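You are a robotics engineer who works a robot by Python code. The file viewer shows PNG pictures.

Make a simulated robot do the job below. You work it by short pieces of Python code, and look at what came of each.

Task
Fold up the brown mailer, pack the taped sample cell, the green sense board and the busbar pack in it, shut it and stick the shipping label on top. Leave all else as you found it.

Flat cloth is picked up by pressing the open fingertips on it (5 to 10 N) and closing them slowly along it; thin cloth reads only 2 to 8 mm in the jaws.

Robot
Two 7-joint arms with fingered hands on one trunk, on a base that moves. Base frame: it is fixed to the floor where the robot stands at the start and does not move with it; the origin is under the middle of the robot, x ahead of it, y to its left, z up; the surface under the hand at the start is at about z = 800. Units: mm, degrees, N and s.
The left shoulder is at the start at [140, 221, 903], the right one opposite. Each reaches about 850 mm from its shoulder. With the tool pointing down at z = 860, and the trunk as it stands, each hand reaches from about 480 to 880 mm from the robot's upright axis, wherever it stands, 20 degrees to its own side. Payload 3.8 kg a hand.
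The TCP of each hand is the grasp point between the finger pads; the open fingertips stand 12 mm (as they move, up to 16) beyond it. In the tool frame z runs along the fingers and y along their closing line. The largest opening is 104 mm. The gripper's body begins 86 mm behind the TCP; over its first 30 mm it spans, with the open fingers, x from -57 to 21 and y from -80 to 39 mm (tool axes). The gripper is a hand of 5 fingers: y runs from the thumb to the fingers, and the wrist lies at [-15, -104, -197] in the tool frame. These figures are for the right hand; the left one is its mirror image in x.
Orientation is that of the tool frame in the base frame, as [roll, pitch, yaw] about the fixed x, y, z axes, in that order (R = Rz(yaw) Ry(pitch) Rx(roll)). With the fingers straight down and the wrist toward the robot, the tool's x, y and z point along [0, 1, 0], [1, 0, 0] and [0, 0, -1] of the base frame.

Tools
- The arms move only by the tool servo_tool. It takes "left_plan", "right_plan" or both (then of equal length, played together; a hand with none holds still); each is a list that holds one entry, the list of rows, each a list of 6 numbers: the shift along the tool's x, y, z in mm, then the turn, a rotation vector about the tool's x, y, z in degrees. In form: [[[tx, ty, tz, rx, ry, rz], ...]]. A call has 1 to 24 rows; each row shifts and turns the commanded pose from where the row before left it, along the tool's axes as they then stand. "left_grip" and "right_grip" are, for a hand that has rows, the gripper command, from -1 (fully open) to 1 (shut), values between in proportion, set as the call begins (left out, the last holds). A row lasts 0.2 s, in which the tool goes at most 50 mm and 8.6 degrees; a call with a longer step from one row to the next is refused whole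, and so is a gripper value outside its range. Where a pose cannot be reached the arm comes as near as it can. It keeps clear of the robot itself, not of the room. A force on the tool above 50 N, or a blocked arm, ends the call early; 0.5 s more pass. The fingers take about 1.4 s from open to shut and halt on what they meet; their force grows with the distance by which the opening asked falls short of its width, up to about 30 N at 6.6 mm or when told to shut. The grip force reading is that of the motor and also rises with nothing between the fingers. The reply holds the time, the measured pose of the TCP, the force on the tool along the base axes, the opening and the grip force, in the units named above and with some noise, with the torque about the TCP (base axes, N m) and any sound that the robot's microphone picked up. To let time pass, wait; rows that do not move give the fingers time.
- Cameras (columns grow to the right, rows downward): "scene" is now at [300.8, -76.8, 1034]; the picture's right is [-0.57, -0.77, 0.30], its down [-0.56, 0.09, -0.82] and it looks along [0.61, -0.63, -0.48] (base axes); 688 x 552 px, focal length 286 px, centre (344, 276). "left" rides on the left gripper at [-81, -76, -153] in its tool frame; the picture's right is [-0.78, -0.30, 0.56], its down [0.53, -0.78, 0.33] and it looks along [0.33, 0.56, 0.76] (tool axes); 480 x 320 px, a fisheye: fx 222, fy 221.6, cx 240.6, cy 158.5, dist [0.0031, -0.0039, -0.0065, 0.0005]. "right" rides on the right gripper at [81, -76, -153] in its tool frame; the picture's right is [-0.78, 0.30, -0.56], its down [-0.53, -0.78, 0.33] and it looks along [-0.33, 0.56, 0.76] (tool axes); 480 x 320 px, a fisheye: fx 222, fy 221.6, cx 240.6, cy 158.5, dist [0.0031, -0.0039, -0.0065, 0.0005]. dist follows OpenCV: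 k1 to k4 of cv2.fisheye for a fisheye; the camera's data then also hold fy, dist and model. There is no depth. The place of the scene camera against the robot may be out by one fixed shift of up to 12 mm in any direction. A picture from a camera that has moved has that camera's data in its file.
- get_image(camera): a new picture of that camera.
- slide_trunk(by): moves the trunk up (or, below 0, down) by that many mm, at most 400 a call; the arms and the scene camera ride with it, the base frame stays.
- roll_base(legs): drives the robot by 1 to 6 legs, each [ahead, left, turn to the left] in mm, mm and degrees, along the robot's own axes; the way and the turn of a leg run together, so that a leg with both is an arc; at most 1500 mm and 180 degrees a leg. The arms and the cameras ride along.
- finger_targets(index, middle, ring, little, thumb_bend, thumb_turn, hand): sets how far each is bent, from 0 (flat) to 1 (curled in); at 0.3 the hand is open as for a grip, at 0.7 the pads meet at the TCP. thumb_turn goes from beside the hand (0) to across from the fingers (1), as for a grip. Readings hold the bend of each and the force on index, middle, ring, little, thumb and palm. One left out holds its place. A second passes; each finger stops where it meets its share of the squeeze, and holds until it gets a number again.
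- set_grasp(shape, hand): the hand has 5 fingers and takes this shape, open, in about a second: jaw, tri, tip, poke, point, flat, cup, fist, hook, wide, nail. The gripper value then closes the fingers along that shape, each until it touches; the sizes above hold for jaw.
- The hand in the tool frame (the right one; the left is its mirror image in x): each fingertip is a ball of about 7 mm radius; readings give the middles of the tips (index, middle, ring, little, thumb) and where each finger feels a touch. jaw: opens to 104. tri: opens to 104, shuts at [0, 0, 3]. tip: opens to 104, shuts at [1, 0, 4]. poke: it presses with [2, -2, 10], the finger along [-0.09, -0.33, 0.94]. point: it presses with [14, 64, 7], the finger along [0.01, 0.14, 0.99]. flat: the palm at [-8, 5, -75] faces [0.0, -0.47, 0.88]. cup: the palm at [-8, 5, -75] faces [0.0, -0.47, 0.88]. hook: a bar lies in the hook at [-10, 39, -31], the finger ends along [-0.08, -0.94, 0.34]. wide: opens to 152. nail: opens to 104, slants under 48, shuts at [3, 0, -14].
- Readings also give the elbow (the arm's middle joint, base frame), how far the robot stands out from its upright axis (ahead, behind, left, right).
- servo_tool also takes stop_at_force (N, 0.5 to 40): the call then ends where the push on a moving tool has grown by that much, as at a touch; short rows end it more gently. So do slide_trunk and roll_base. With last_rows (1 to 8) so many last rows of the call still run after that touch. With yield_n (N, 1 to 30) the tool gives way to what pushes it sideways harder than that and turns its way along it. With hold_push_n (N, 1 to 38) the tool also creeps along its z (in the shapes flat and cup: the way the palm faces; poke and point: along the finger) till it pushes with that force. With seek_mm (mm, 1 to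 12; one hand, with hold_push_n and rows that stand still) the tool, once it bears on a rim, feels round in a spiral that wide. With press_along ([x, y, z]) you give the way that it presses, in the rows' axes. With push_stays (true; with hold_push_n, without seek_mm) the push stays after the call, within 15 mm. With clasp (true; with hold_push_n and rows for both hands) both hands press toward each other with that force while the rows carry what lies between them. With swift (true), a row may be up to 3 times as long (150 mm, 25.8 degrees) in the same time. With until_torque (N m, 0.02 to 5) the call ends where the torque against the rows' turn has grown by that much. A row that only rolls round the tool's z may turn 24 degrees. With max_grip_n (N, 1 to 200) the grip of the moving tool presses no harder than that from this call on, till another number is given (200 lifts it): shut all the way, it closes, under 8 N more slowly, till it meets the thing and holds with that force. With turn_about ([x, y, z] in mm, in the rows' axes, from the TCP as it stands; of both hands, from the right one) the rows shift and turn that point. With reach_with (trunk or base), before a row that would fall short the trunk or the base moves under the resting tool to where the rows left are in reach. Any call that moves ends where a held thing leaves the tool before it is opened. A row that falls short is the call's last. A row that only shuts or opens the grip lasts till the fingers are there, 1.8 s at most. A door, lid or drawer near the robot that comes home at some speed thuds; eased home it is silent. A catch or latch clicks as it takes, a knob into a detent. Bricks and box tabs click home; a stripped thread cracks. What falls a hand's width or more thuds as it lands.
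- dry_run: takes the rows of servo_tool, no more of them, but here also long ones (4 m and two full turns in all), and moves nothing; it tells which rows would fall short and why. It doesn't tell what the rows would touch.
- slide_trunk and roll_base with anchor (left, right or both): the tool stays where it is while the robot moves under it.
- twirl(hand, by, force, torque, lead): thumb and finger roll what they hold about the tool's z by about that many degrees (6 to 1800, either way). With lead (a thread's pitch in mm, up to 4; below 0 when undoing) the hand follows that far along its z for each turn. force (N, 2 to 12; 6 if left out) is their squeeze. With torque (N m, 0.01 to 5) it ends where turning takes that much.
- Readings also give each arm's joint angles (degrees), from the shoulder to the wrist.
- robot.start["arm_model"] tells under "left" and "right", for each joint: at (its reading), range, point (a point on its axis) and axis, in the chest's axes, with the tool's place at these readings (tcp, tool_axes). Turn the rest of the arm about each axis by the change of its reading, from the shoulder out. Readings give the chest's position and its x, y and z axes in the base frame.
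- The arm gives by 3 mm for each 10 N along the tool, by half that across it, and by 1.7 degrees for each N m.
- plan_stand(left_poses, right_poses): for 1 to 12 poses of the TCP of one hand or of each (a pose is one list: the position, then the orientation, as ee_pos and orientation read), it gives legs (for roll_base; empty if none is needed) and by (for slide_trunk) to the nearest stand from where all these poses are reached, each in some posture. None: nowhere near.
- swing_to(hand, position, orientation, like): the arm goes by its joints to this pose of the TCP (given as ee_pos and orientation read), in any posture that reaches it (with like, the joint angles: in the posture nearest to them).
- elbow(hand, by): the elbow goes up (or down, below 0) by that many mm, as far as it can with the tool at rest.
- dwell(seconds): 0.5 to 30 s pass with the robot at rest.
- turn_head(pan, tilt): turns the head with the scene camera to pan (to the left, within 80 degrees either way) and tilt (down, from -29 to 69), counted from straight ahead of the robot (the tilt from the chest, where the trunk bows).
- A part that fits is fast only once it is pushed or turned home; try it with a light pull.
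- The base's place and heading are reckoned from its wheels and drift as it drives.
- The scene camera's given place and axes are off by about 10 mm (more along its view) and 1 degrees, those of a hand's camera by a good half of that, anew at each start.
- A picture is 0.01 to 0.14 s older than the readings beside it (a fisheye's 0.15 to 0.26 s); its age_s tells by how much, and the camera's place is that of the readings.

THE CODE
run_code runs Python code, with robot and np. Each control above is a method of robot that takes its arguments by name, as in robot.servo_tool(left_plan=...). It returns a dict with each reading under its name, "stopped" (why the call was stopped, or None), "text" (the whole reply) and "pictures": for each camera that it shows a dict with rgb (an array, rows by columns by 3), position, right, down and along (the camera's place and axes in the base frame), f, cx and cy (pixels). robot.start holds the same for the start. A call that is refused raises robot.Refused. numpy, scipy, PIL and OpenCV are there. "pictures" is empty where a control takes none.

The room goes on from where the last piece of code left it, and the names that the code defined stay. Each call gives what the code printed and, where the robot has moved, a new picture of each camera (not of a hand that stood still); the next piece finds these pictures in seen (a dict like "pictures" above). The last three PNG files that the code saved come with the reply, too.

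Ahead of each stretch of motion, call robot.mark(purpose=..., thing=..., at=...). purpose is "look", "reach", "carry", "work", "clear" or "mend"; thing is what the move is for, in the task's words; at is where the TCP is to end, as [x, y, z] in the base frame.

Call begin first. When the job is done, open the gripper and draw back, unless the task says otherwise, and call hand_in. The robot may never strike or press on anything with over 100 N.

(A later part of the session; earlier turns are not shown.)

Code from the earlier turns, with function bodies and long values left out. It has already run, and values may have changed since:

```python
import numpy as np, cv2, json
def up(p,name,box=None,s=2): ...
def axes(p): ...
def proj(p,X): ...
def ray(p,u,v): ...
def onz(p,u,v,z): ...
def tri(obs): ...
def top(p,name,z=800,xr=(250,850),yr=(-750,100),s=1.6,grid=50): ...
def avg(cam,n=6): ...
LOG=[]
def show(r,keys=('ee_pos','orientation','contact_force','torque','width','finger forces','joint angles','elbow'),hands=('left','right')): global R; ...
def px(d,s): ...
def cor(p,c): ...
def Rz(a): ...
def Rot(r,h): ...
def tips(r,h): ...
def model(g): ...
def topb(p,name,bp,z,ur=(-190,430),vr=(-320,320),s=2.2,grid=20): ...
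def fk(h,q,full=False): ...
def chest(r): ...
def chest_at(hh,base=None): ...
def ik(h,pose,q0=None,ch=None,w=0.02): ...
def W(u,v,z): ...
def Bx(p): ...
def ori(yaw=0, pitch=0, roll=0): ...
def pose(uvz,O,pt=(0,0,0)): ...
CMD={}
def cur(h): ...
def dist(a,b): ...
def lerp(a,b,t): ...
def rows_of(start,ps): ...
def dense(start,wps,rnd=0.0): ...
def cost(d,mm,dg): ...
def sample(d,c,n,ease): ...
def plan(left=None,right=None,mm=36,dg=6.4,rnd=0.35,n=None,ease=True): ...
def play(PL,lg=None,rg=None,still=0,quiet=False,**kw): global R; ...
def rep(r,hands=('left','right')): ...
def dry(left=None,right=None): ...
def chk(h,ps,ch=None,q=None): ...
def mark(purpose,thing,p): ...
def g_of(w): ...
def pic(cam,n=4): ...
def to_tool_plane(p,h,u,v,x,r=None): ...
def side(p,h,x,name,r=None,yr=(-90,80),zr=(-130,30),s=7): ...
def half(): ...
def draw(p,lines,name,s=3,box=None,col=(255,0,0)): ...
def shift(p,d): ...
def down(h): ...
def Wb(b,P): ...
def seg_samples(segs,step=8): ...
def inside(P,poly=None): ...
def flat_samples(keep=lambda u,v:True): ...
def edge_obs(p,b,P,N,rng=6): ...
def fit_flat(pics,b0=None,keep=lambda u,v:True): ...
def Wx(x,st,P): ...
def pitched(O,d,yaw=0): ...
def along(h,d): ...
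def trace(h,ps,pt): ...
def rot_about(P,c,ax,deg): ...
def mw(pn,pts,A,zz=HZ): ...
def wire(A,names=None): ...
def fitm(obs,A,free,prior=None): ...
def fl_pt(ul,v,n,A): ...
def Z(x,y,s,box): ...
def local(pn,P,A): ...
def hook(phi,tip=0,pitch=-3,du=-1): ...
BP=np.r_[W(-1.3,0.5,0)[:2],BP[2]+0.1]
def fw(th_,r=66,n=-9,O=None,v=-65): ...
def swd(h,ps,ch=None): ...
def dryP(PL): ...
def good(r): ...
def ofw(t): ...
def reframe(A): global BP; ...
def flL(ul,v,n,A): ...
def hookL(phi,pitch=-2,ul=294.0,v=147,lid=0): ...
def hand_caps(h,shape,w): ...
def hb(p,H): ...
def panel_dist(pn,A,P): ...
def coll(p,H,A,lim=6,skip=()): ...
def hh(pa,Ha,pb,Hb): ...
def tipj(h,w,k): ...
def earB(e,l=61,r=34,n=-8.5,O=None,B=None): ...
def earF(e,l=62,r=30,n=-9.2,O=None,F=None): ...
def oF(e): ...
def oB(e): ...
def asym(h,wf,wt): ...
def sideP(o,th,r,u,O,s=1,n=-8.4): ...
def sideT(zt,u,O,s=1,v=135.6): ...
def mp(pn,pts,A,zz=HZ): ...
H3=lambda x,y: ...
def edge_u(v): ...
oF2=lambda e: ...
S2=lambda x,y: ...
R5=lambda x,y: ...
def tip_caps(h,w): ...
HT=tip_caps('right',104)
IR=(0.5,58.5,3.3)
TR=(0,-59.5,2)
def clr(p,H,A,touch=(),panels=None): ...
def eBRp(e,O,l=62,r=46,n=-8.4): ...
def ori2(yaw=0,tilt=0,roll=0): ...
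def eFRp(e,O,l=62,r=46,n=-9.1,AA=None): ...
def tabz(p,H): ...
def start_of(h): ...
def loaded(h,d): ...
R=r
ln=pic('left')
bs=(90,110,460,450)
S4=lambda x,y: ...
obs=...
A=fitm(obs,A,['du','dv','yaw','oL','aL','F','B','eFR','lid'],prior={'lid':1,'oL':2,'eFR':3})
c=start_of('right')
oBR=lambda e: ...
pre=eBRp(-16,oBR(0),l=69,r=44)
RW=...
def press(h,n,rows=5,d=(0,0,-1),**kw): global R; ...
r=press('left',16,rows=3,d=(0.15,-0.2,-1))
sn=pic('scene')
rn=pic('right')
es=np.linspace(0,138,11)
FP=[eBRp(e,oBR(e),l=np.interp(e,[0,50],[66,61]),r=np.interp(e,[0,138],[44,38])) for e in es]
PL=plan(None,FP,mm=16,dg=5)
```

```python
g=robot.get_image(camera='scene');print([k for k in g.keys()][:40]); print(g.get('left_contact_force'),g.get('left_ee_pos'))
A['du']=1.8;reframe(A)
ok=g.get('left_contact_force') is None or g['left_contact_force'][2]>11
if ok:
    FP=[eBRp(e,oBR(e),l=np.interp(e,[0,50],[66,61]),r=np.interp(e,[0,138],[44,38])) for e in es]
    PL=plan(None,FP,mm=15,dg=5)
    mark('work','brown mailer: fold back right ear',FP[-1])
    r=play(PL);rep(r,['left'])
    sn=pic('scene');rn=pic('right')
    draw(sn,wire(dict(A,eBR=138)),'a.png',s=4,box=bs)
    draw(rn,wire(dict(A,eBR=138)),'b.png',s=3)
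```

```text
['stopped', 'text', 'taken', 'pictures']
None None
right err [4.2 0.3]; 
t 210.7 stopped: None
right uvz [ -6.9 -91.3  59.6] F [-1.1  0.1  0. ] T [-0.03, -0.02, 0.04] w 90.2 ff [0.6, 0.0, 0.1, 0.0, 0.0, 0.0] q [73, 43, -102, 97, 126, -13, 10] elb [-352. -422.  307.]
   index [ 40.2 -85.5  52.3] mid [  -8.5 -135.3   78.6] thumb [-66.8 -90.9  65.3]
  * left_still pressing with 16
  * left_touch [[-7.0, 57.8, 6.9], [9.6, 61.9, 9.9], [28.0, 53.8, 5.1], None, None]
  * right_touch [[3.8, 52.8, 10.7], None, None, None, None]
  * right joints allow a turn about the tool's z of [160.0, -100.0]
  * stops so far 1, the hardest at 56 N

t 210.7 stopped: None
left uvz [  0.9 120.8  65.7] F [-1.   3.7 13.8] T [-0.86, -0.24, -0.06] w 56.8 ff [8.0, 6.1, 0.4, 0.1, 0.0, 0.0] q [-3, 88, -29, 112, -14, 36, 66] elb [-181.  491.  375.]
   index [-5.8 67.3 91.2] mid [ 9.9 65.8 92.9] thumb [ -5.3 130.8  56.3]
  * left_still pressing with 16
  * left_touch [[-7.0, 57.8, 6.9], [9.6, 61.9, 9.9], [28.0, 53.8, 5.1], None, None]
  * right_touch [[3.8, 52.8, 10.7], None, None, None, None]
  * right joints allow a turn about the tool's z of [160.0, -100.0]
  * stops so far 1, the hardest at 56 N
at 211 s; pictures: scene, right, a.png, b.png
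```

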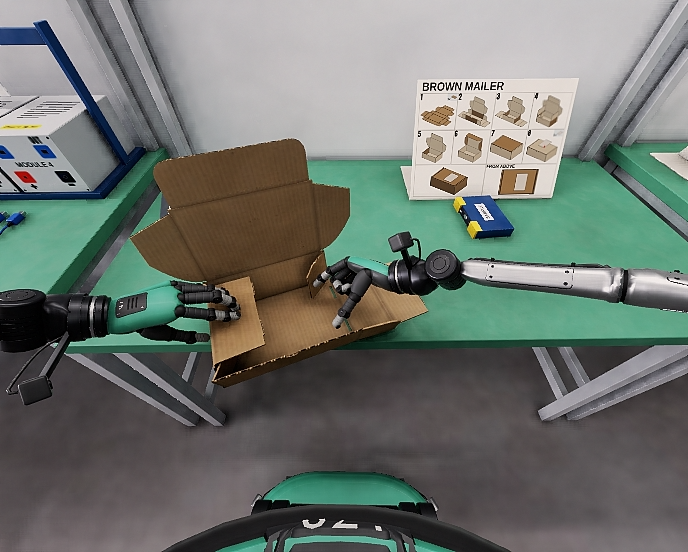

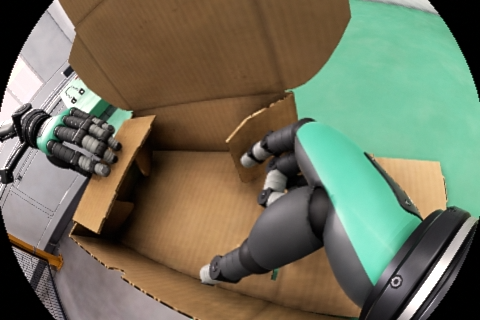

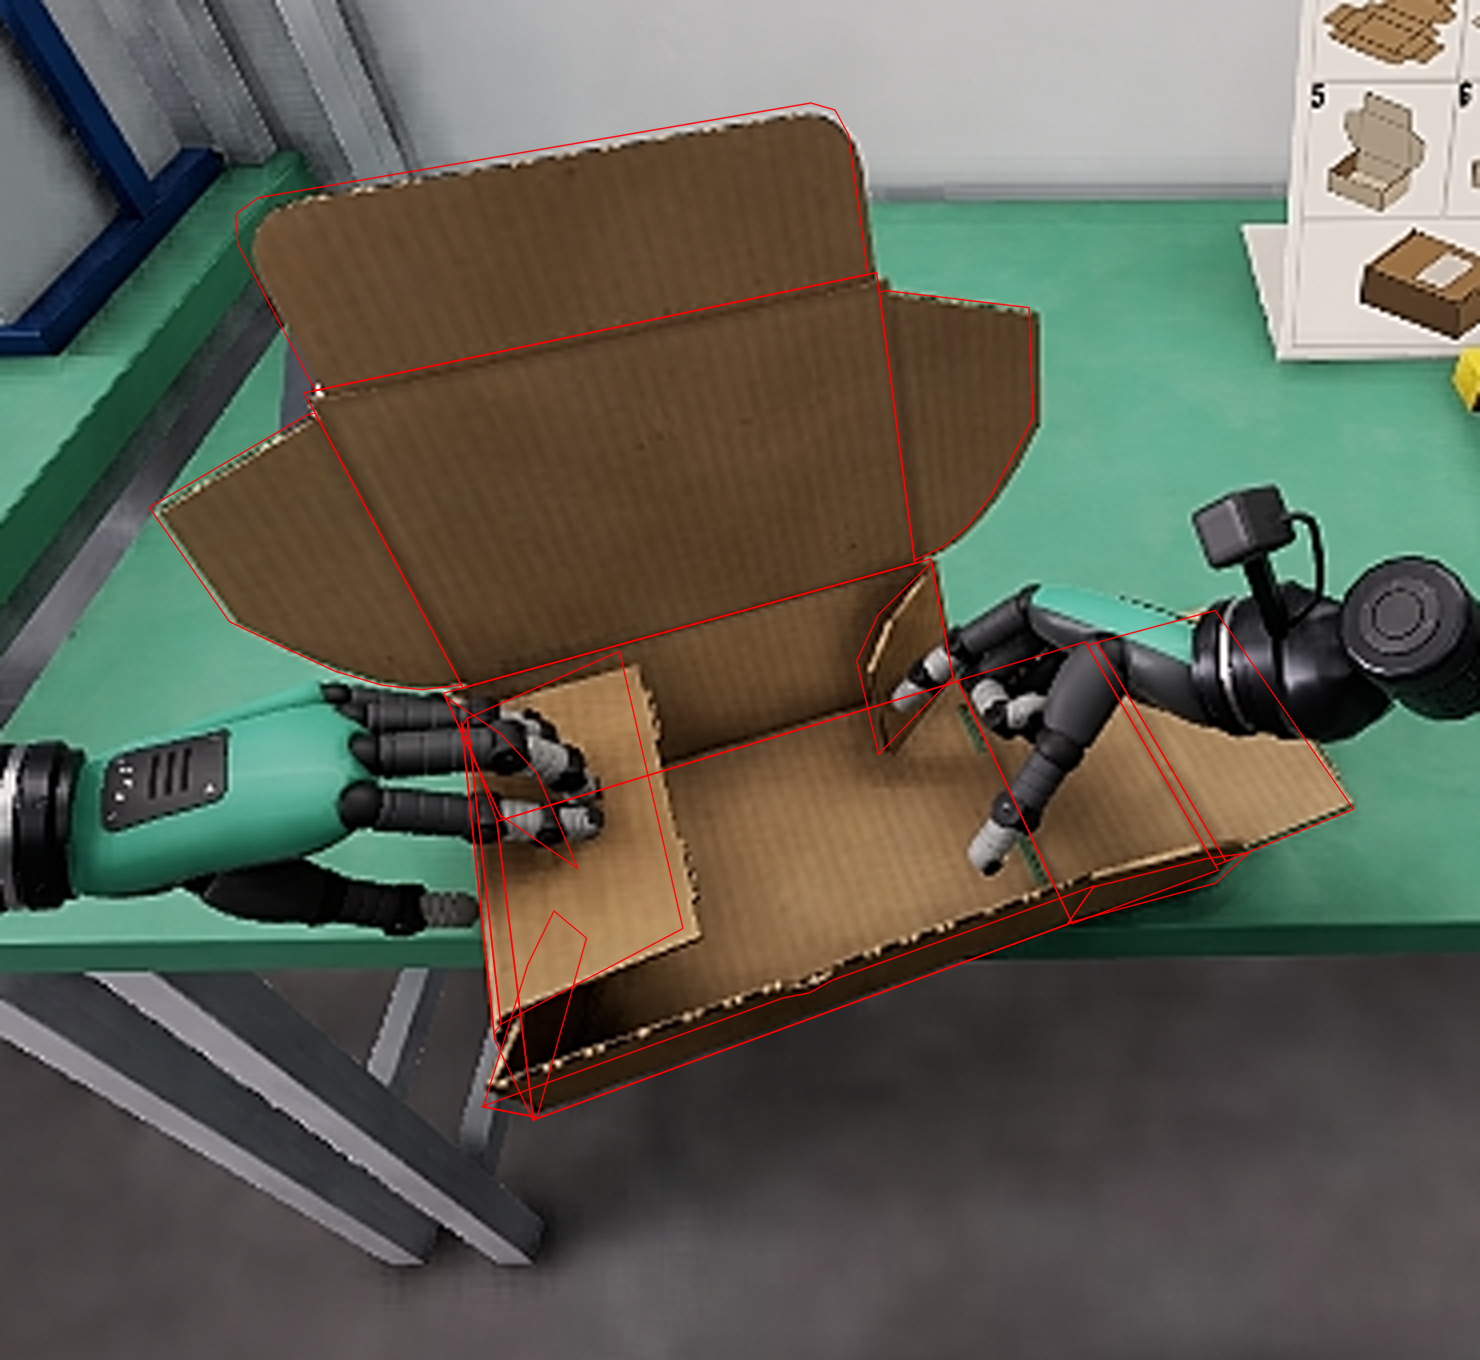

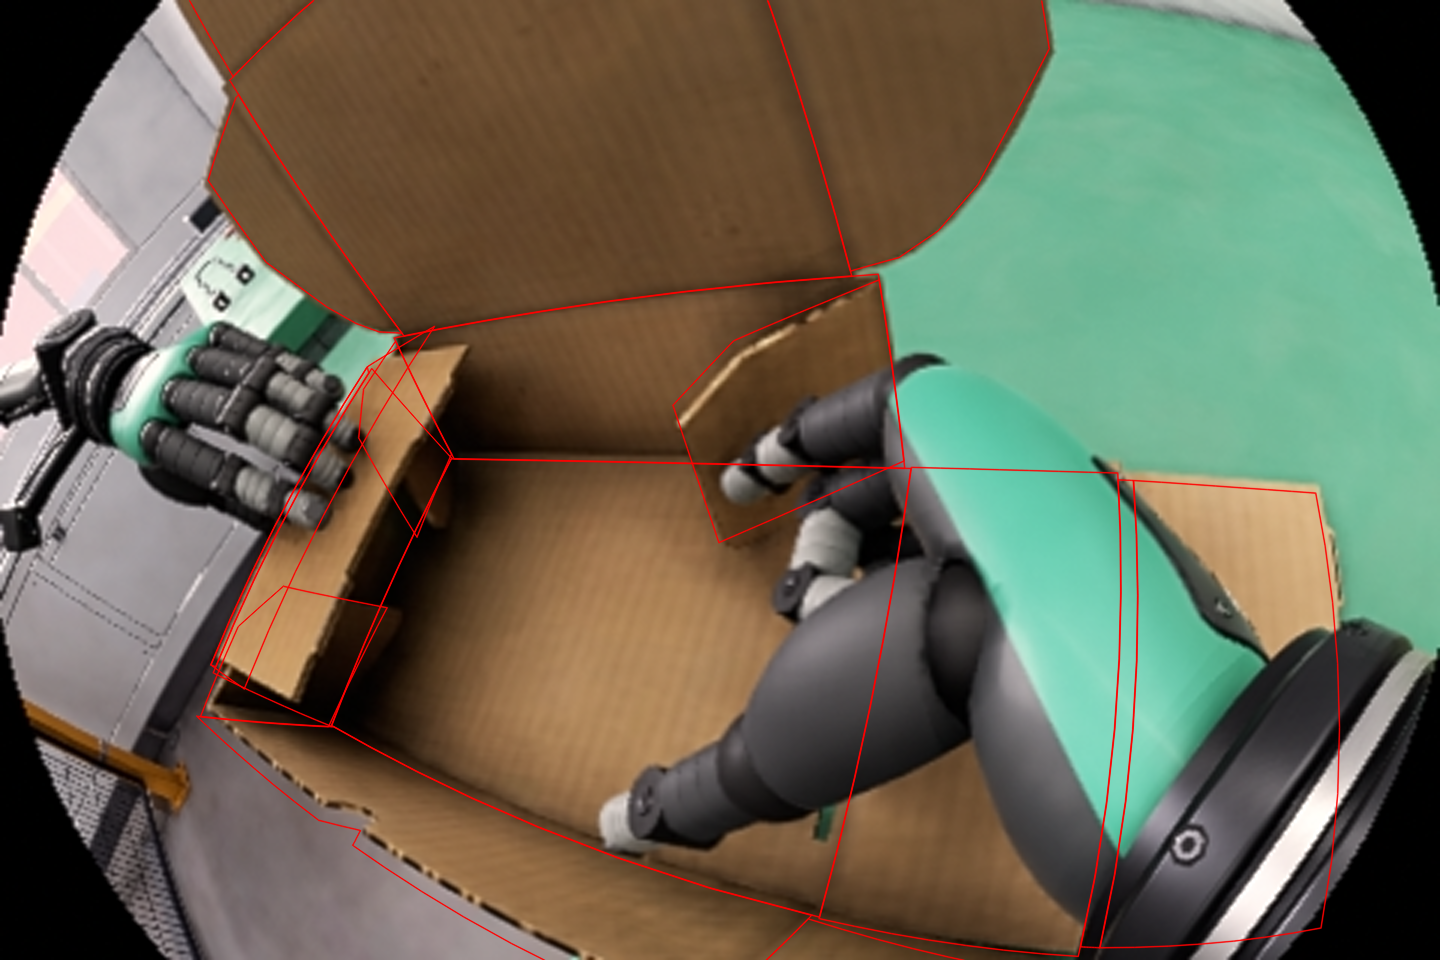

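```python
obs=[(sn,'iR',(-76,-288.5),S4(1351,806)),(sn,'iL',(76,288.5),S4(637,665)),(sn,'iL',(-76,288.5),S4(700,937)),(sn,'flL',(290,185),S4(157,513)),(sn,'flR',(290,-185),S4(1039,313)),(sn,'lid',(322,-115),S4(886,279)),(sn,'F',(-160,124),S4(492,1086)),
(rn,'iR',(76,-288.5),H3(1319,484)),(rn,'oR',(82,-206),H3(1120,464)),(rn,'iL',(76,288.5),H3(467,345)),(rn,'iL',(-76,288.5),H3(295,700)),(rn,'eBR',(142,-201),H3(681,425)),(rn,'eBR',(85,-201),H3(727,549)),(rn,'F',(-160,124),H3(208,707)),(rn,'B',(160,-124),H3(878,276)),
(rn,'eFL',(-85,201),H3(404,610)),(rn,'eBL',(85,201),H3(440,530))]
A=fitm(obs,dict(A,eBR=134),['du','dv','yaw','oL','aL','iL','F','B','eBR','lid','eFL','eBL'],prior={'lid':1,'oL':3,'aL':5,'iL':5});reframe(A);print(BP)
IR=(0.5,57,2)
es2=np.linspace(126,62,7)
FB=[eBRp(e,oBR(138),l=61,r=38) for e in es2]
oFR=lambda e:ori2(np.interp(e,[0,138],[-10,20]),np.interp(e,[0,138],[30,40]),np.interp(e,[0,138],[56,52]))
A5=dict(A,eBR=76,eFR=-4)
preF=eFRp(-20,oFR(0),l=68,r=44)
T=[pose((-72,-205,64),ori2(-3,4,56),TR),pose((-92,-226,56),ori2(-8,20,56),TR),pose((-122,-216,42),oFR(0),TR),preF]
P1=plan(None,FB,mm=9,dg=3)['right']
D=dense(P1[-1],T,0.35);C=cost(D,26,6);P2=sample(D,C,int(np.ceil(C[-1])),True)
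PL={'right':list(P1)+list(P2)}
for p in PL['right']: print(Bx(p[0]+p[1]@IR).round(0),Bx(p[0]+p[1]@TR).round(0),coll(p,HT,A5,lim=10))
dryP(PL)
for e in np.linspace(0,138,8):
    p=eFRp(e,oFR(e),l=np.interp(e,[0,50],[66,61]),r=np.interp(e,[0,138],[44,38]));print(round(e),Bx(p[0]+p[1]@IR).round(0),Bx(p[0]+p[1]@TR).round(0),coll(p,HT,dict(A5,eFR=e),lim=10))
```

```text
{'du': 3.6, 'dv': -1.4, 'yaw': -0.1, 'oL': 97.8, 'aL': 40.7, 'iL': 39.6, 'F': 74.9, 'B': 74.6, 'eBR': 134.9, 'lid': 12.7, 'eFL': 123.1, 'eBL': 125.4} res [0.2, -0.7, -0.1, 0.2, 0.2, -0.2, -2.2, 0.7, 0.1, -0.1, 0.2, 0.0, -2.4, 0.5, -0.7, 0.5, 0.2, 0.4, 0.8, 0.2, -1.2, 0.1, 0.3, -1.6, 1.5, -0.1, -2.5, -1.2, 0.9, -0.8, -0.8, 0.4, 0.3, 0.9]
[ 251.07 -369.38   12.88]
[ 42. -92.  52.] [-74. -93.  64.] eBR-index:0 eBR-little:2 eBR-middle:-1 eBR-ring:-4
[ 38. -99.  53.] [-78. -99.  64.] eBR-index:-3 eBR-little:9 eBR-middle:1 eBR-ring:-1
[  35. -107.   53.] [ -81. -107.   65.] F-thumbT:8 eBR-index:-8 eBR-middle:1 eBR-ring:7
[  33. -118.   54.] [ -83. -118.   66.] F-thumbT:6 eFR-thumbT:7 eBR-index:-9 eBR-indexT:2 eBR-middle:5
[  33. -129.   54.] [ -83. -129.   66.] F-thumbT:7 eFR-thumbT:6 eBR-index:-9 eBR-indexT:-8
[  34. -139.   53.] [ -82. -140.   65.] eFR-thumbT:9 eBR-index:2 eBR-indexT:-8
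[  37. -148.   53.] [ -79. -148.   64.] eBR-indexT:1
[  40. -155.   52.] [ -76. -155.   64.] eBR-indexT:8
[  43. -160.   51.] [ -72. -160.   63.] 
[  44. -178.   59.] [ -73. -176.   63.] 
[  44. -200.   68.] [ -73. -195.   64.] 
[  38. -218.   78.] [ -77. -210.   62.] 
[  26. -231.   88.] [ -86. -219.   59.] 
[  10. -239.   96.] [ -97. -224.   54.] 
[ -12. -235.   99.] [-114. -218.   46.] 
[ -24. -219.   98.] [-123. -202.   39.] 
[ -24. -202.   94.] [-124. -185.   35.] 
17 rows; every row is in reach
right shoulder-wrist 423 473; 
0 [  -3. -207.  100.] [-102. -190.   41.] eFR-thumb:0 eFR-thumbT:-1
20 [  19. -197.  107.] [ -80. -187.   46.] eFR-thumb:4 eFR-thumbT:0
39 [  36. -180.  114.] [ -61. -178.   50.] eFR-thumb:8 eFR-thumbT:-0
59 [  50. -158.  119.] [ -46. -163.   54.] eFR-thumbT:-0
79 [  58. -133.  124.] [ -36. -145.   55.] eFR-thumbT:-0
99 [  58. -105.  126.] [ -32. -124.   56.] eFR-thumbT:-0
118 [ 52. -78. 127.] [ -36. -103.   54.] eFR-thumbT:-0 eBR-little:6 eBR-littleT:7 eBR-ring:9
138 [ 38. -54. 125.] [-45. -85.  50.] eFR-thumbT:0 eBR-little:7 eBR-littleT:6
at 213 s; pictures: scene
```

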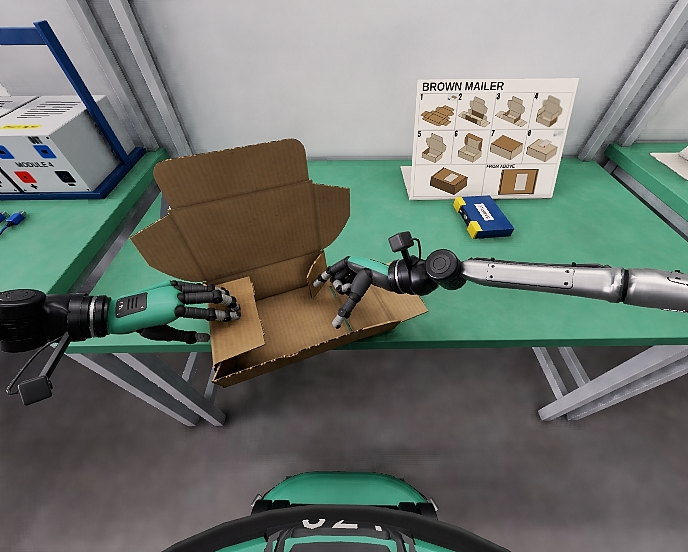

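```python
mark('work','brown mailer: ease back right ear, go to front right ear',PL['right'][-1])
r=play(PL);rep(r,['left'])
A=dict(A5)
sn=pic('scene');rn=pic('right')
draw(sn,wire(A),'a.png',s=4,box=bs)
draw(rn,wire(A),'b.png',s=3)
```

```text
right err [2.1 0.2]; 
t 217.3 stopped: None
right uvz [ -75.2 -194.    66.9] F [1.1 0.3 0. ] T [-0.02, -0.02, -0.01] w 98.7 ff [0.1, 0.0, 0.1, 0.1, 0.0, 0.0] q [-1, 46, -26, 106, 141, -25, -61] elb [-559. -364.  187.]
   index [ -25.2 -202.    95.3] mid [ -95.4 -235.2   81.2] thumb [-126.2 -184.3   36.4]
  * left_still pressing with 16
  * left_touch [[-5.6, 57.3, 6.5], [9.1, 61.7, 9.7], None, None, None]
  * right joints allow a turn about the tool's z of [40.0, -150.0]
  * stops so far 1, the hardest at 56 N

t 217.3 stopped: None
left uvz [ -3.1 121.9  65.7] F [-1.6  3.8 13.5] T [-0.84, -0.22, -0.06] w 56.8 ff [7.1, 6.8, 0.2, 0.1, 0.0, 0.0] q [-3, 88, -29, 112, -15, 36, 67] elb [-185.  497.  374.]
   index [-9.6 68.4 91.2] mid [ 7.7 67.8 92.3] thumb [ -9.3 131.9  56.4]
  * left_still pressing with 16
  * left_touch [[-5.6, 57.3, 6.5], [9.1, 61.7, 9.7], None, None, None]
  * right joints allow a turn about the tool's z of [40.0, -150.0]
  * stops so far 1, the hardest at 56 N
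at 217 s; pictures: scene, right, a.png, b.png
```

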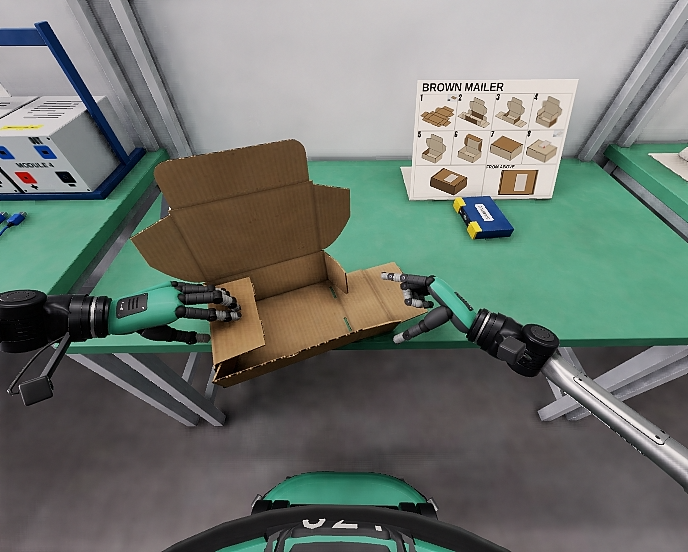

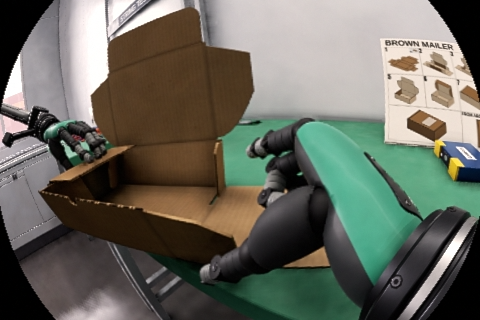

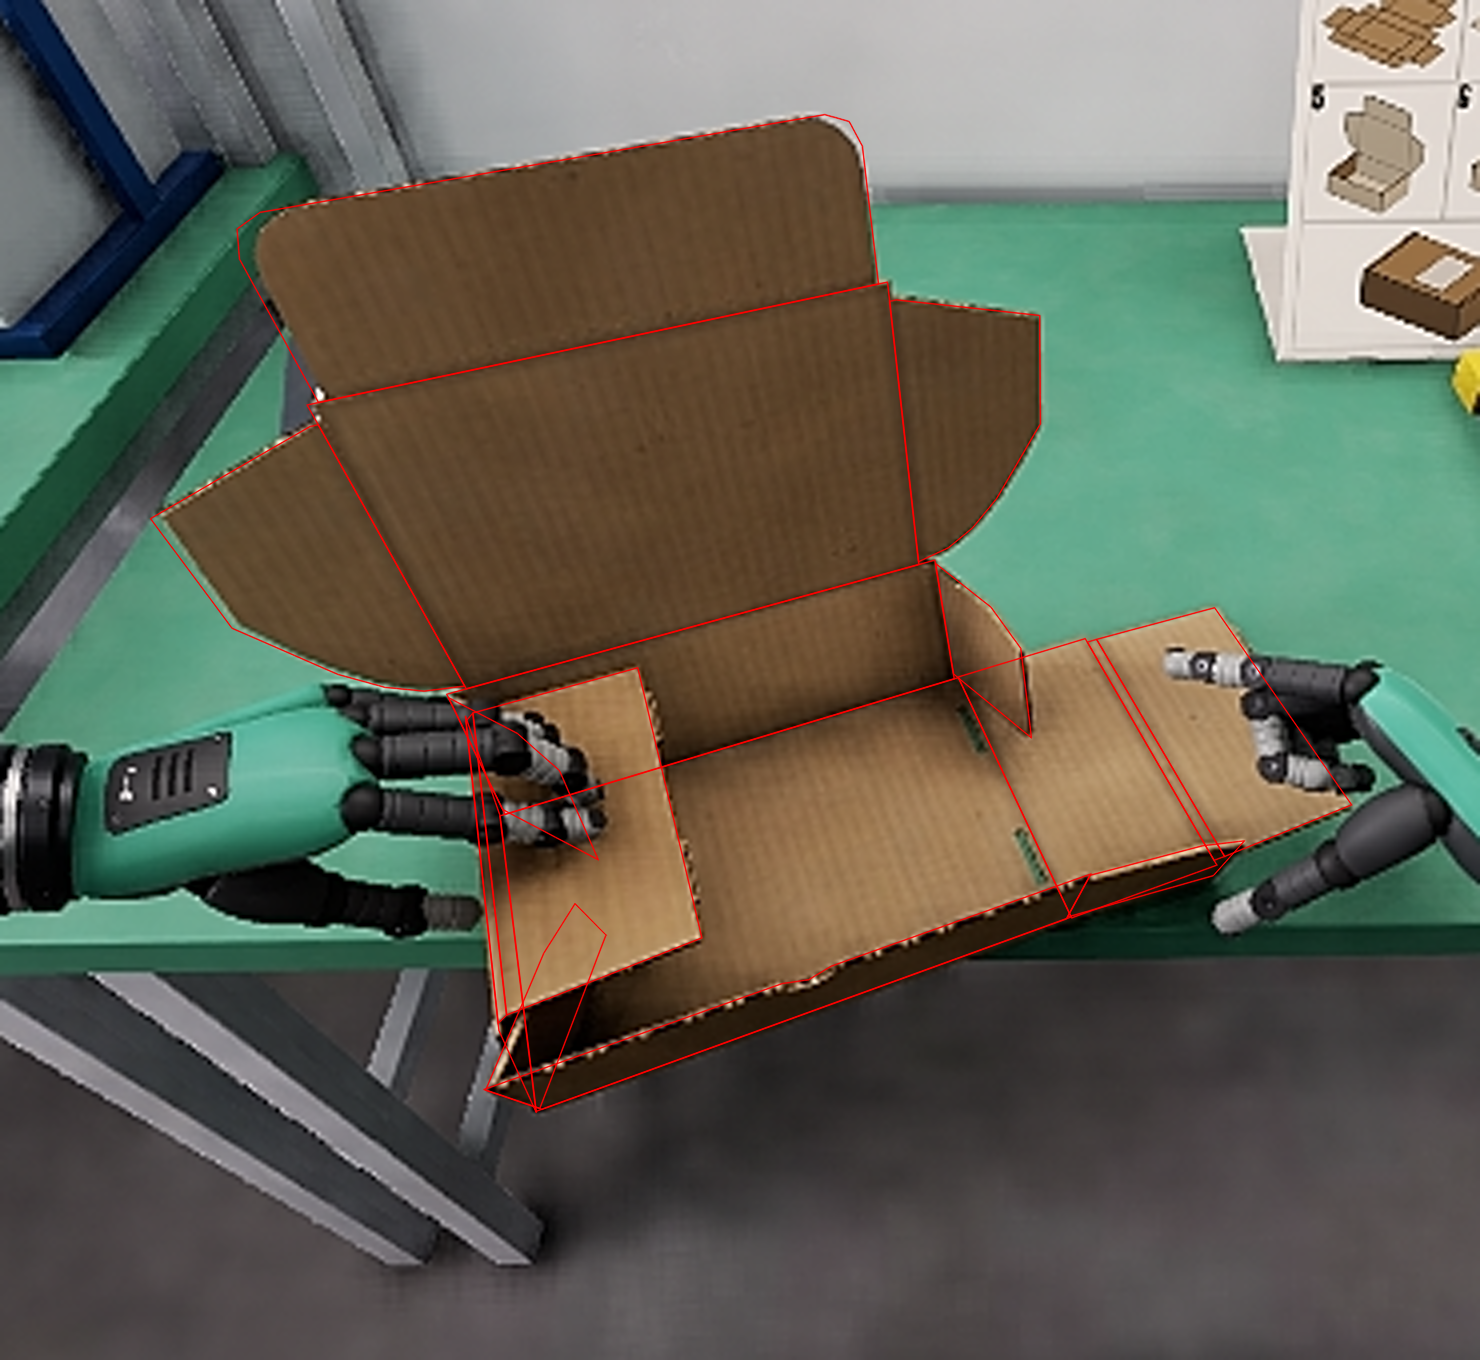

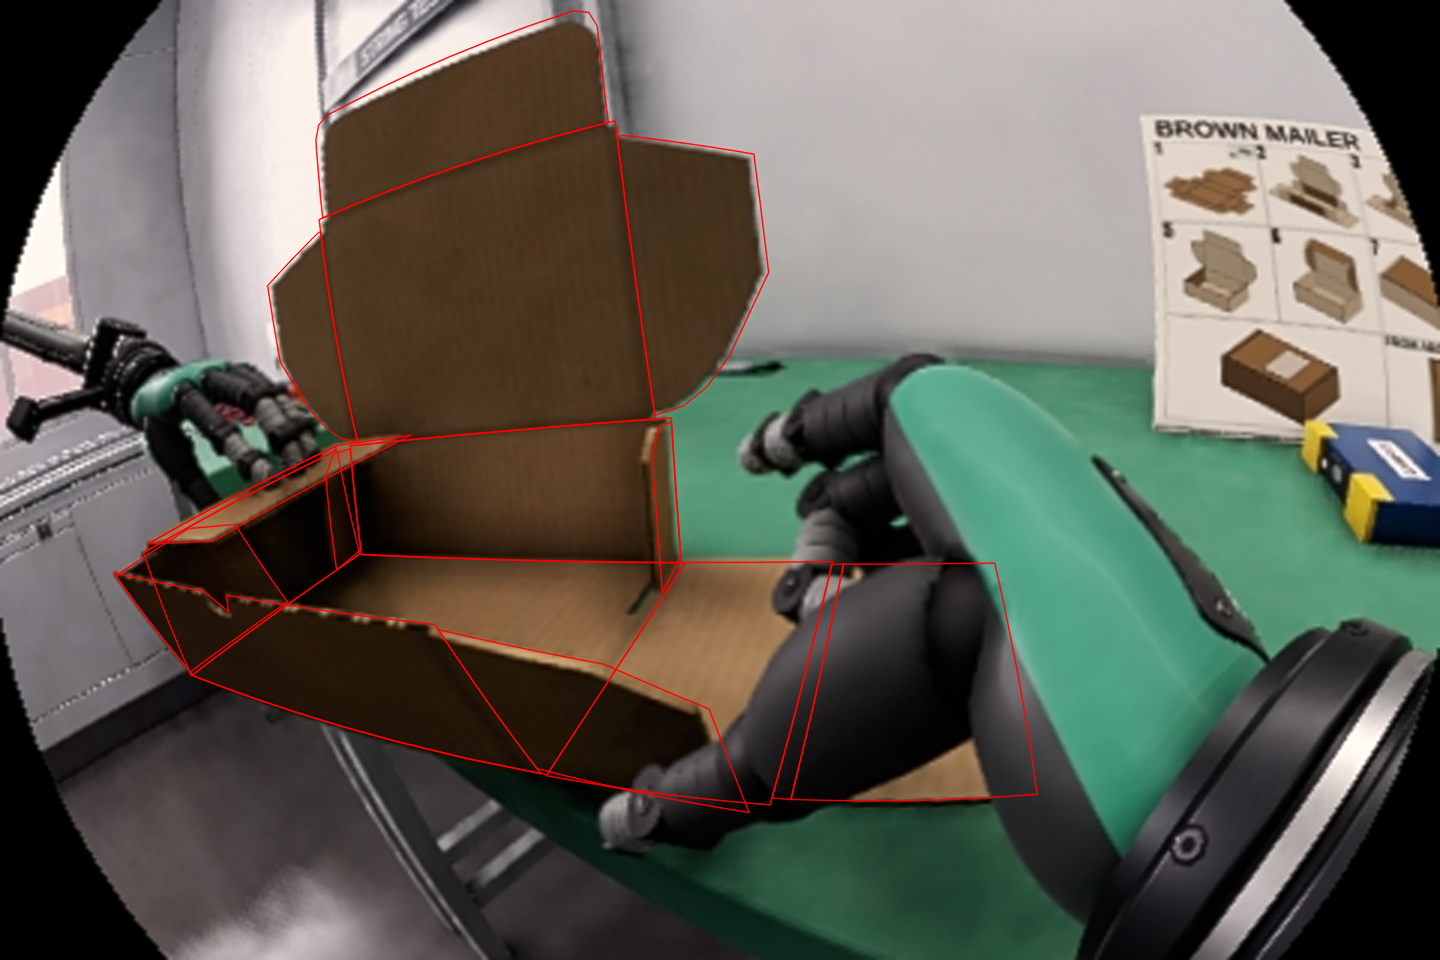

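```python
oFR=lambda e:ori2(np.interp(e,[0,138],[-10,20]),np.interp(e,[0,138],[30,43]),np.interp(e,[0,138],[56,52]))
es=np.linspace(0,139,11)
FP=[eFRp(e,oFR(e),l=np.interp(e,[0,50],[66,61]),r=np.interp(e,[0,138],[44,39])) for e in es]
PL=plan(None,FP,mm=15,dg=5)
if dryP(PL):
    mark('work','brown mailer: fold front right ear',FP[-1])
    r=play(PL);rep(r,['left'])
    sn=pic('scene');rn=pic('right')
    draw(sn,wire(dict(A,eFR=138)),'a.png',s=4,box=bs)
    draw(rn,wire(dict(A,eFR=138)),'b.png',s=3)
```

```text
13 rows; every row is in reach
right shoulder-wrist 428 507; 
right err [1.2 0.4]; 
t 220.4 stopped: None
right uvz [ -4.6 -71.2  92.7] F [ 0.1 -0.5  0. ] T [-0.02, -0.02, 0.02] w 102.1 ff [0.0, 0.1, 0.0, 0.0, 0.7, 0.0] q [28, 26, -42, 82, 132, -49, -65] elb [-412. -324.  158.]
   index [ 35.4 -55.3 131.5] mid [  -6.5 -117.2  106.3] thumb [-44.3 -84.2  51.9]
  * left_still pressing with 16
  * left_touch [[-5.6, 56.8, 6.0], [8.7, 62.3, 8.6], [28.2, 54.3, 4.5], None, None]
  * right_touch [None, None, None, None, [3.3, -67.5, 6.9]]
  * right joints allow a turn about the tool's z of [40.0, -120.0]
  * stops so far 1, the hardest at 56 N

t 220.4 stopped: None
left uvz [ -2.8 122.9  65.2] F [-1.9  3.9 14.8] T [-0.91, -0.28, -0.11] w 57.2 ff [7.6, 7.4, 0.4, 0.1, 0.1, 0.0] q [-3, 88, -29, 111, -15, 37, 67] elb [-188.  496.  374.]
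   index [-9.5 69.4 90.9] mid [ 7.6 68.  93. ] thumb [ -9.1 132.9  55.8]
  * left_still pressing with 16
  * left_touch [[-5.6, 56.8, 6.0], [8.7, 62.3, 8.6], [28.2, 54.3, 4.5], None, None]
  * right_touch [None, None, None, None, [3.3, -67.5, 6.9]]
  * right joints allow a turn about the tool's z of [40.0, -120.0]
  * stops so far 1, the hardest at 56 N
at 220 s; pictures: scene, right, a.png, b.png
```

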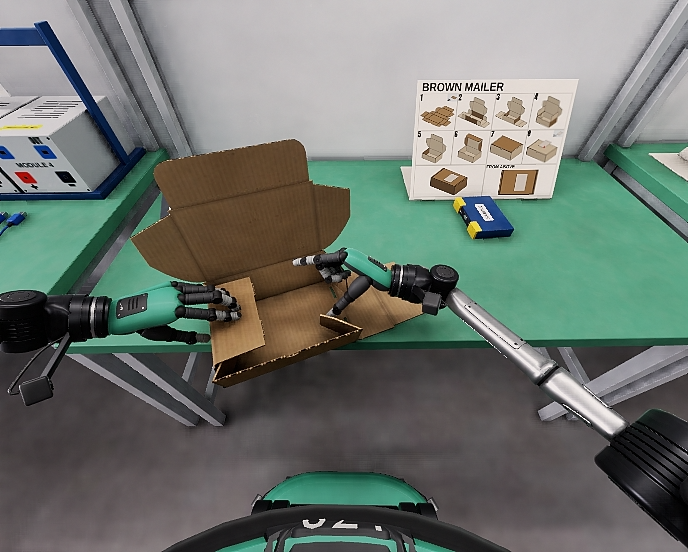

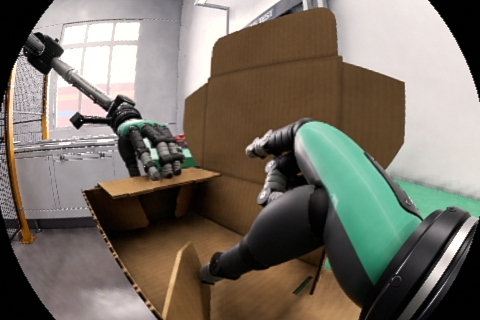

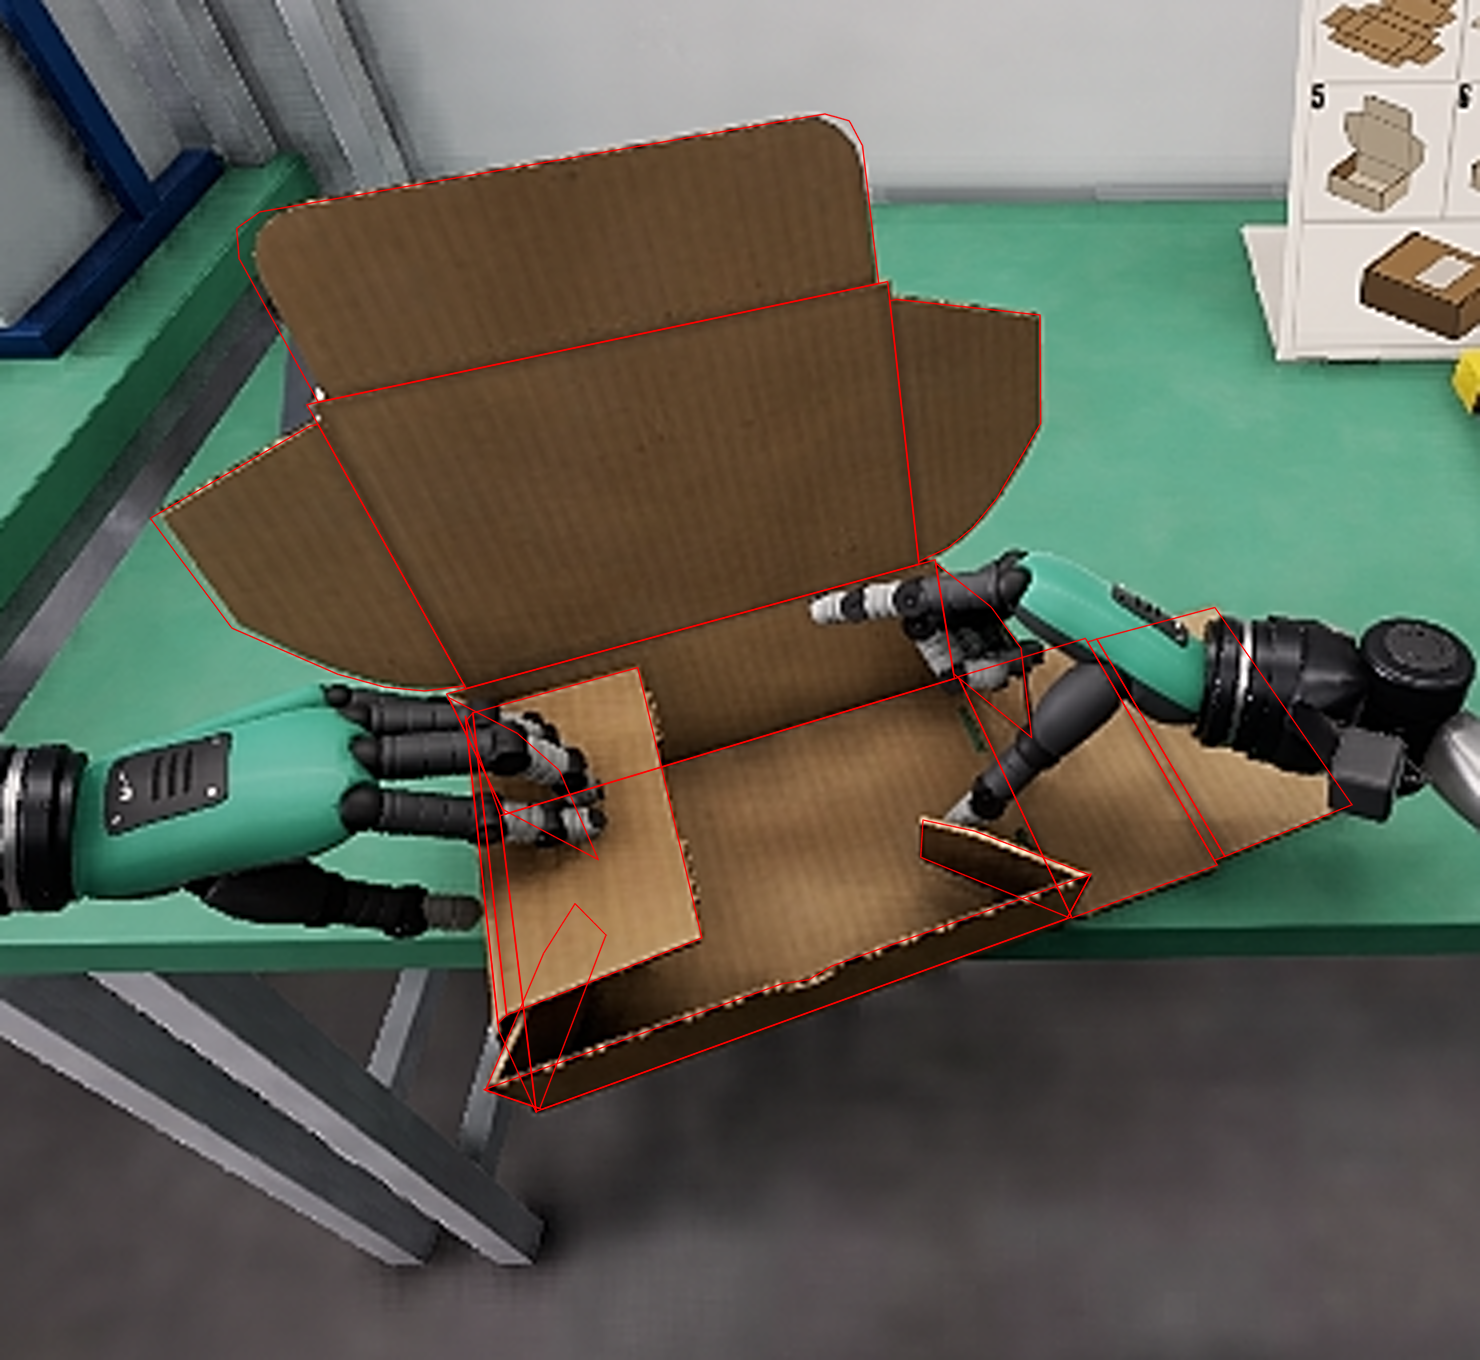

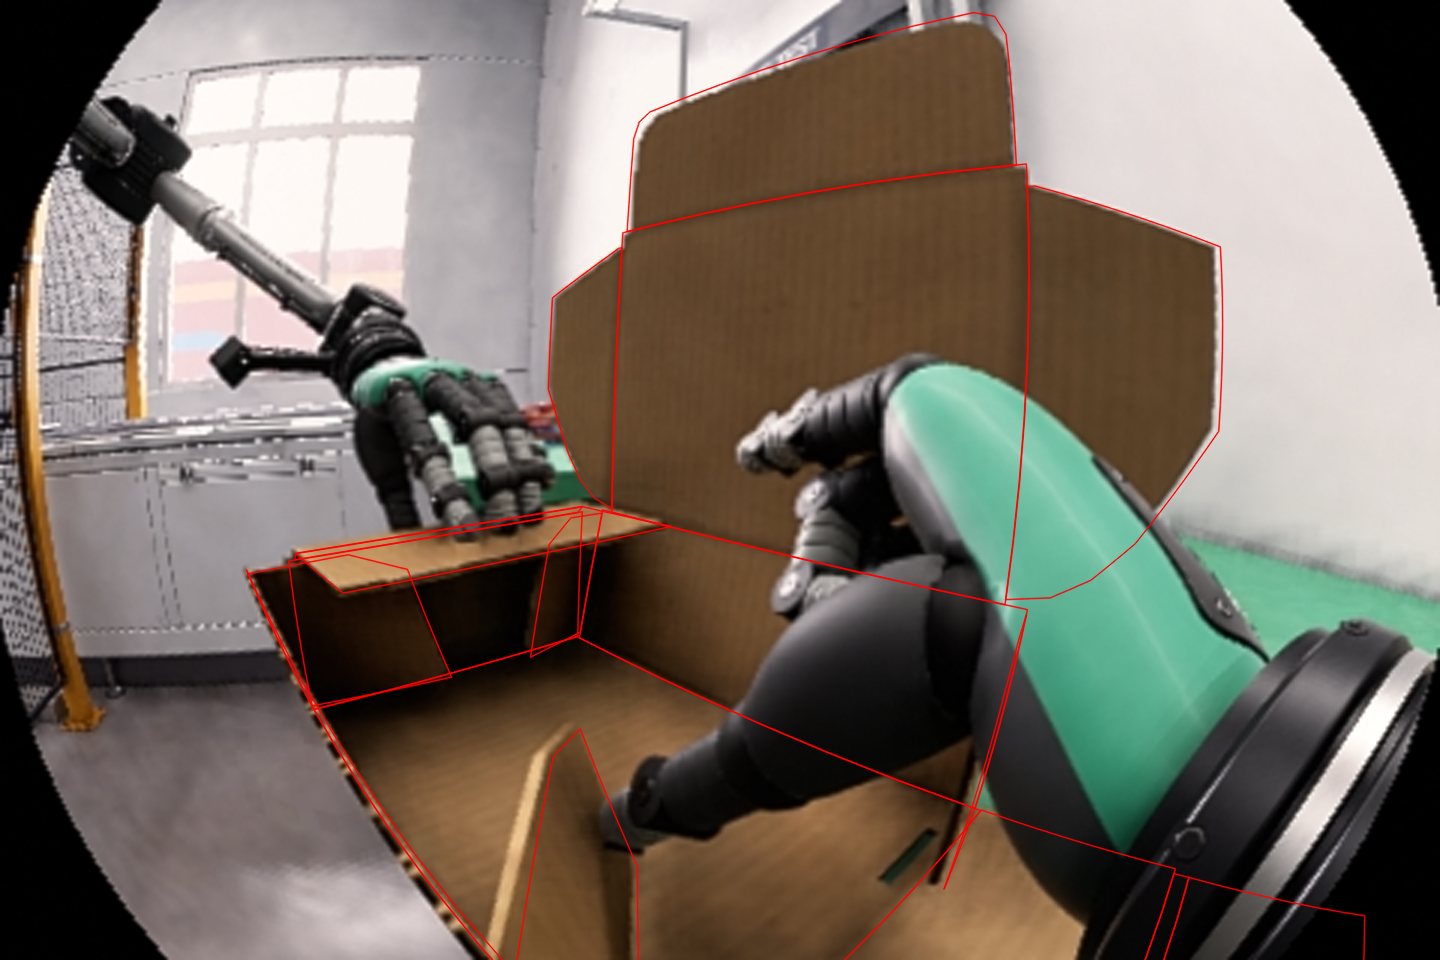

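```python
es2=np.linspace(128,62,7)
FB=[eFRp(e,oFR(138-(138-e)*0.6),l=61,r=39) for e in es2]
A5=dict(A,eBR=77,eFR=79)
OP=ori2(0,0,86)
top=pose((1,-124,102),OP)
T=[pose((-52,-170,84),ori2(5,24,66),TR),pose((-57,-152,106),ori2(0,6,82),TR),top]
P1=plan(None,FB,mm=9,dg=3)['right']
D=dense(P1[-1],T,0.35);C=cost(D,22,6);P2=sample(D,C,int(np.ceil(C[-1])),True)
PL={'right':list(P1)+list(P2)}
for p in PL['right']: print(Bx(p[0]+p[1]@IR).round(0),Bx(p[0]+p[1]@TR).round(0),coll(p,HT,A5,lim=10))
dryP(PL)
```

```text
[ 38. -61. 131.] [-42. -89.  52.] eFR-thenar:-5 eFR-thumb:-5 eBR-little:5 eBR-littleT:6
[ 42. -68. 132.] [-39. -95.  53.] eFR-thenar:-2 eFR-thumb:-7 eBR-little:4 eBR-littleT:5
[ 46. -76. 132.] [ -36. -103.   54.] eFR-thenar:4 eFR-thumb:-9 eFR-thumbT:7 eBR-little:7 eBR-littleT:8
[ 50. -87. 132.] [ -34. -112.   54.] eFR-thumb:-9 eFR-thumbT:-2
[ 52. -99. 131.] [ -32. -122.   55.] eFR-thumb:-8 eFR-thumbT:-8
[  53. -111.  130.] [ -33. -132.   55.] eFR-thumb:2 eFR-thumbT:-9
[  52. -122.  129.] [ -35. -142.   54.] eFR-thumbT:-3
[  50. -131.  128.] [ -38. -150.   53.] eFR-thumbT:5
[  48. -138.  126.] [ -41. -156.   52.] 
[  45. -144.  125.] [ -44. -161.   52.] 
[  48. -148.  127.] [ -46. -163.   59.] 
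[  50. -152.  129.] [ -48. -165.   67.] 
[  52. -157.  130.] [ -51. -167.   77.] 
[  55. -159.  130.] [ -53. -166.   86.] 
[  57. -157.  126.] [ -55. -162.   93.] 
[  58. -155.  122.] [ -56. -156.  100.] 
[  59. -149.  118.] [ -57. -149.  104.] 
[  58. -136.  110.] [ -58. -136.  104.] 
[  58. -122.  102.] [ -58. -122.  102.] eFR-thumb:10 eFR-thumbT:8
19 rows; every row is in reach
right shoulder-wrist 504 512;
at 220 s; pictures: scene
```

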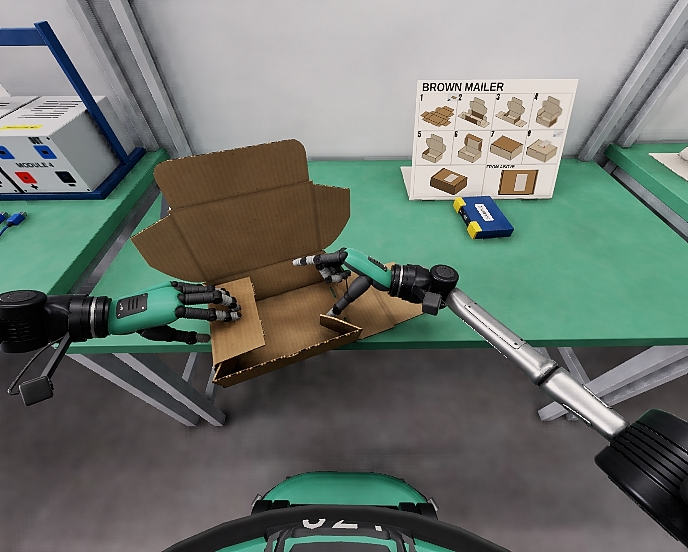

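```python
PL={'right':[start_of('right')]*4+list(P1)+list(P2)}
mark('work','brown mailer: ease front right ear, go over both right ears',top)
r=play(PL);rep(r,['left'])
A=dict(A5)
sn=pic('scene');rn=pic('right')
draw(sn,wire(A),'a.png',s=7,box=(270,220,430,370))
draw(rn,wire(A),'b.png',s=3)
```

```text
right err [2.6 0.5]; 
t 225.6 stopped: None
right uvz [   1.5 -122.3  100.1] F [-0.9  0.2  0.1] T [0.03, -0.01, 0.0] w 97.9 ff [0.0, 0.1, 0.0, 0.0, 0.0, 0.0] q [30, 33, -47, 81, 139, -43, -15] elb [-423. -355.  179.]
   index [  59.5 -121.3  100.3] mid [  -2.4 -169.8   94.1] thumb [ -58.7 -121.1   99.8]
  * left_still pressing with 16
  * left_touch [[-7.4, 58.2, 5.7], [8.3, 62.8, 8.9], [28.4, 54.1, 4.5], None, None]
  * right joints allow a turn about the tool's z of [140.0, -60.0]
  * stops so far 1, the hardest at 56 N

t 225.6 stopped: None
left uvz [ -2.8 122.8  64.8] F [-1.   4.2 13.7] T [-0.86, -0.25, -0.03] w 57.9 ff [6.4, 7.1, 0.7, 0.0, 0.1, 0.0] q [-3, 88, -29, 111, -15, 36, 67] elb [-188.  496.  374.]
   index [-10.   68.7  91.6] mid [ 7.7 67.8 92.6] thumb [ -9.  132.8  55.4]
  * left_still pressing with 16
  * left_touch [[-7.4, 58.2, 5.7], [8.3, 62.8, 8.9], [28.4, 54.1, 4.5], None, None]
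  * right joints allow a turn about the tool's z of [140.0, -60.0]
  * stops so far 1, the hardest at 56 N
at 226 s; pictures: scene, right, a.png, b.png
```

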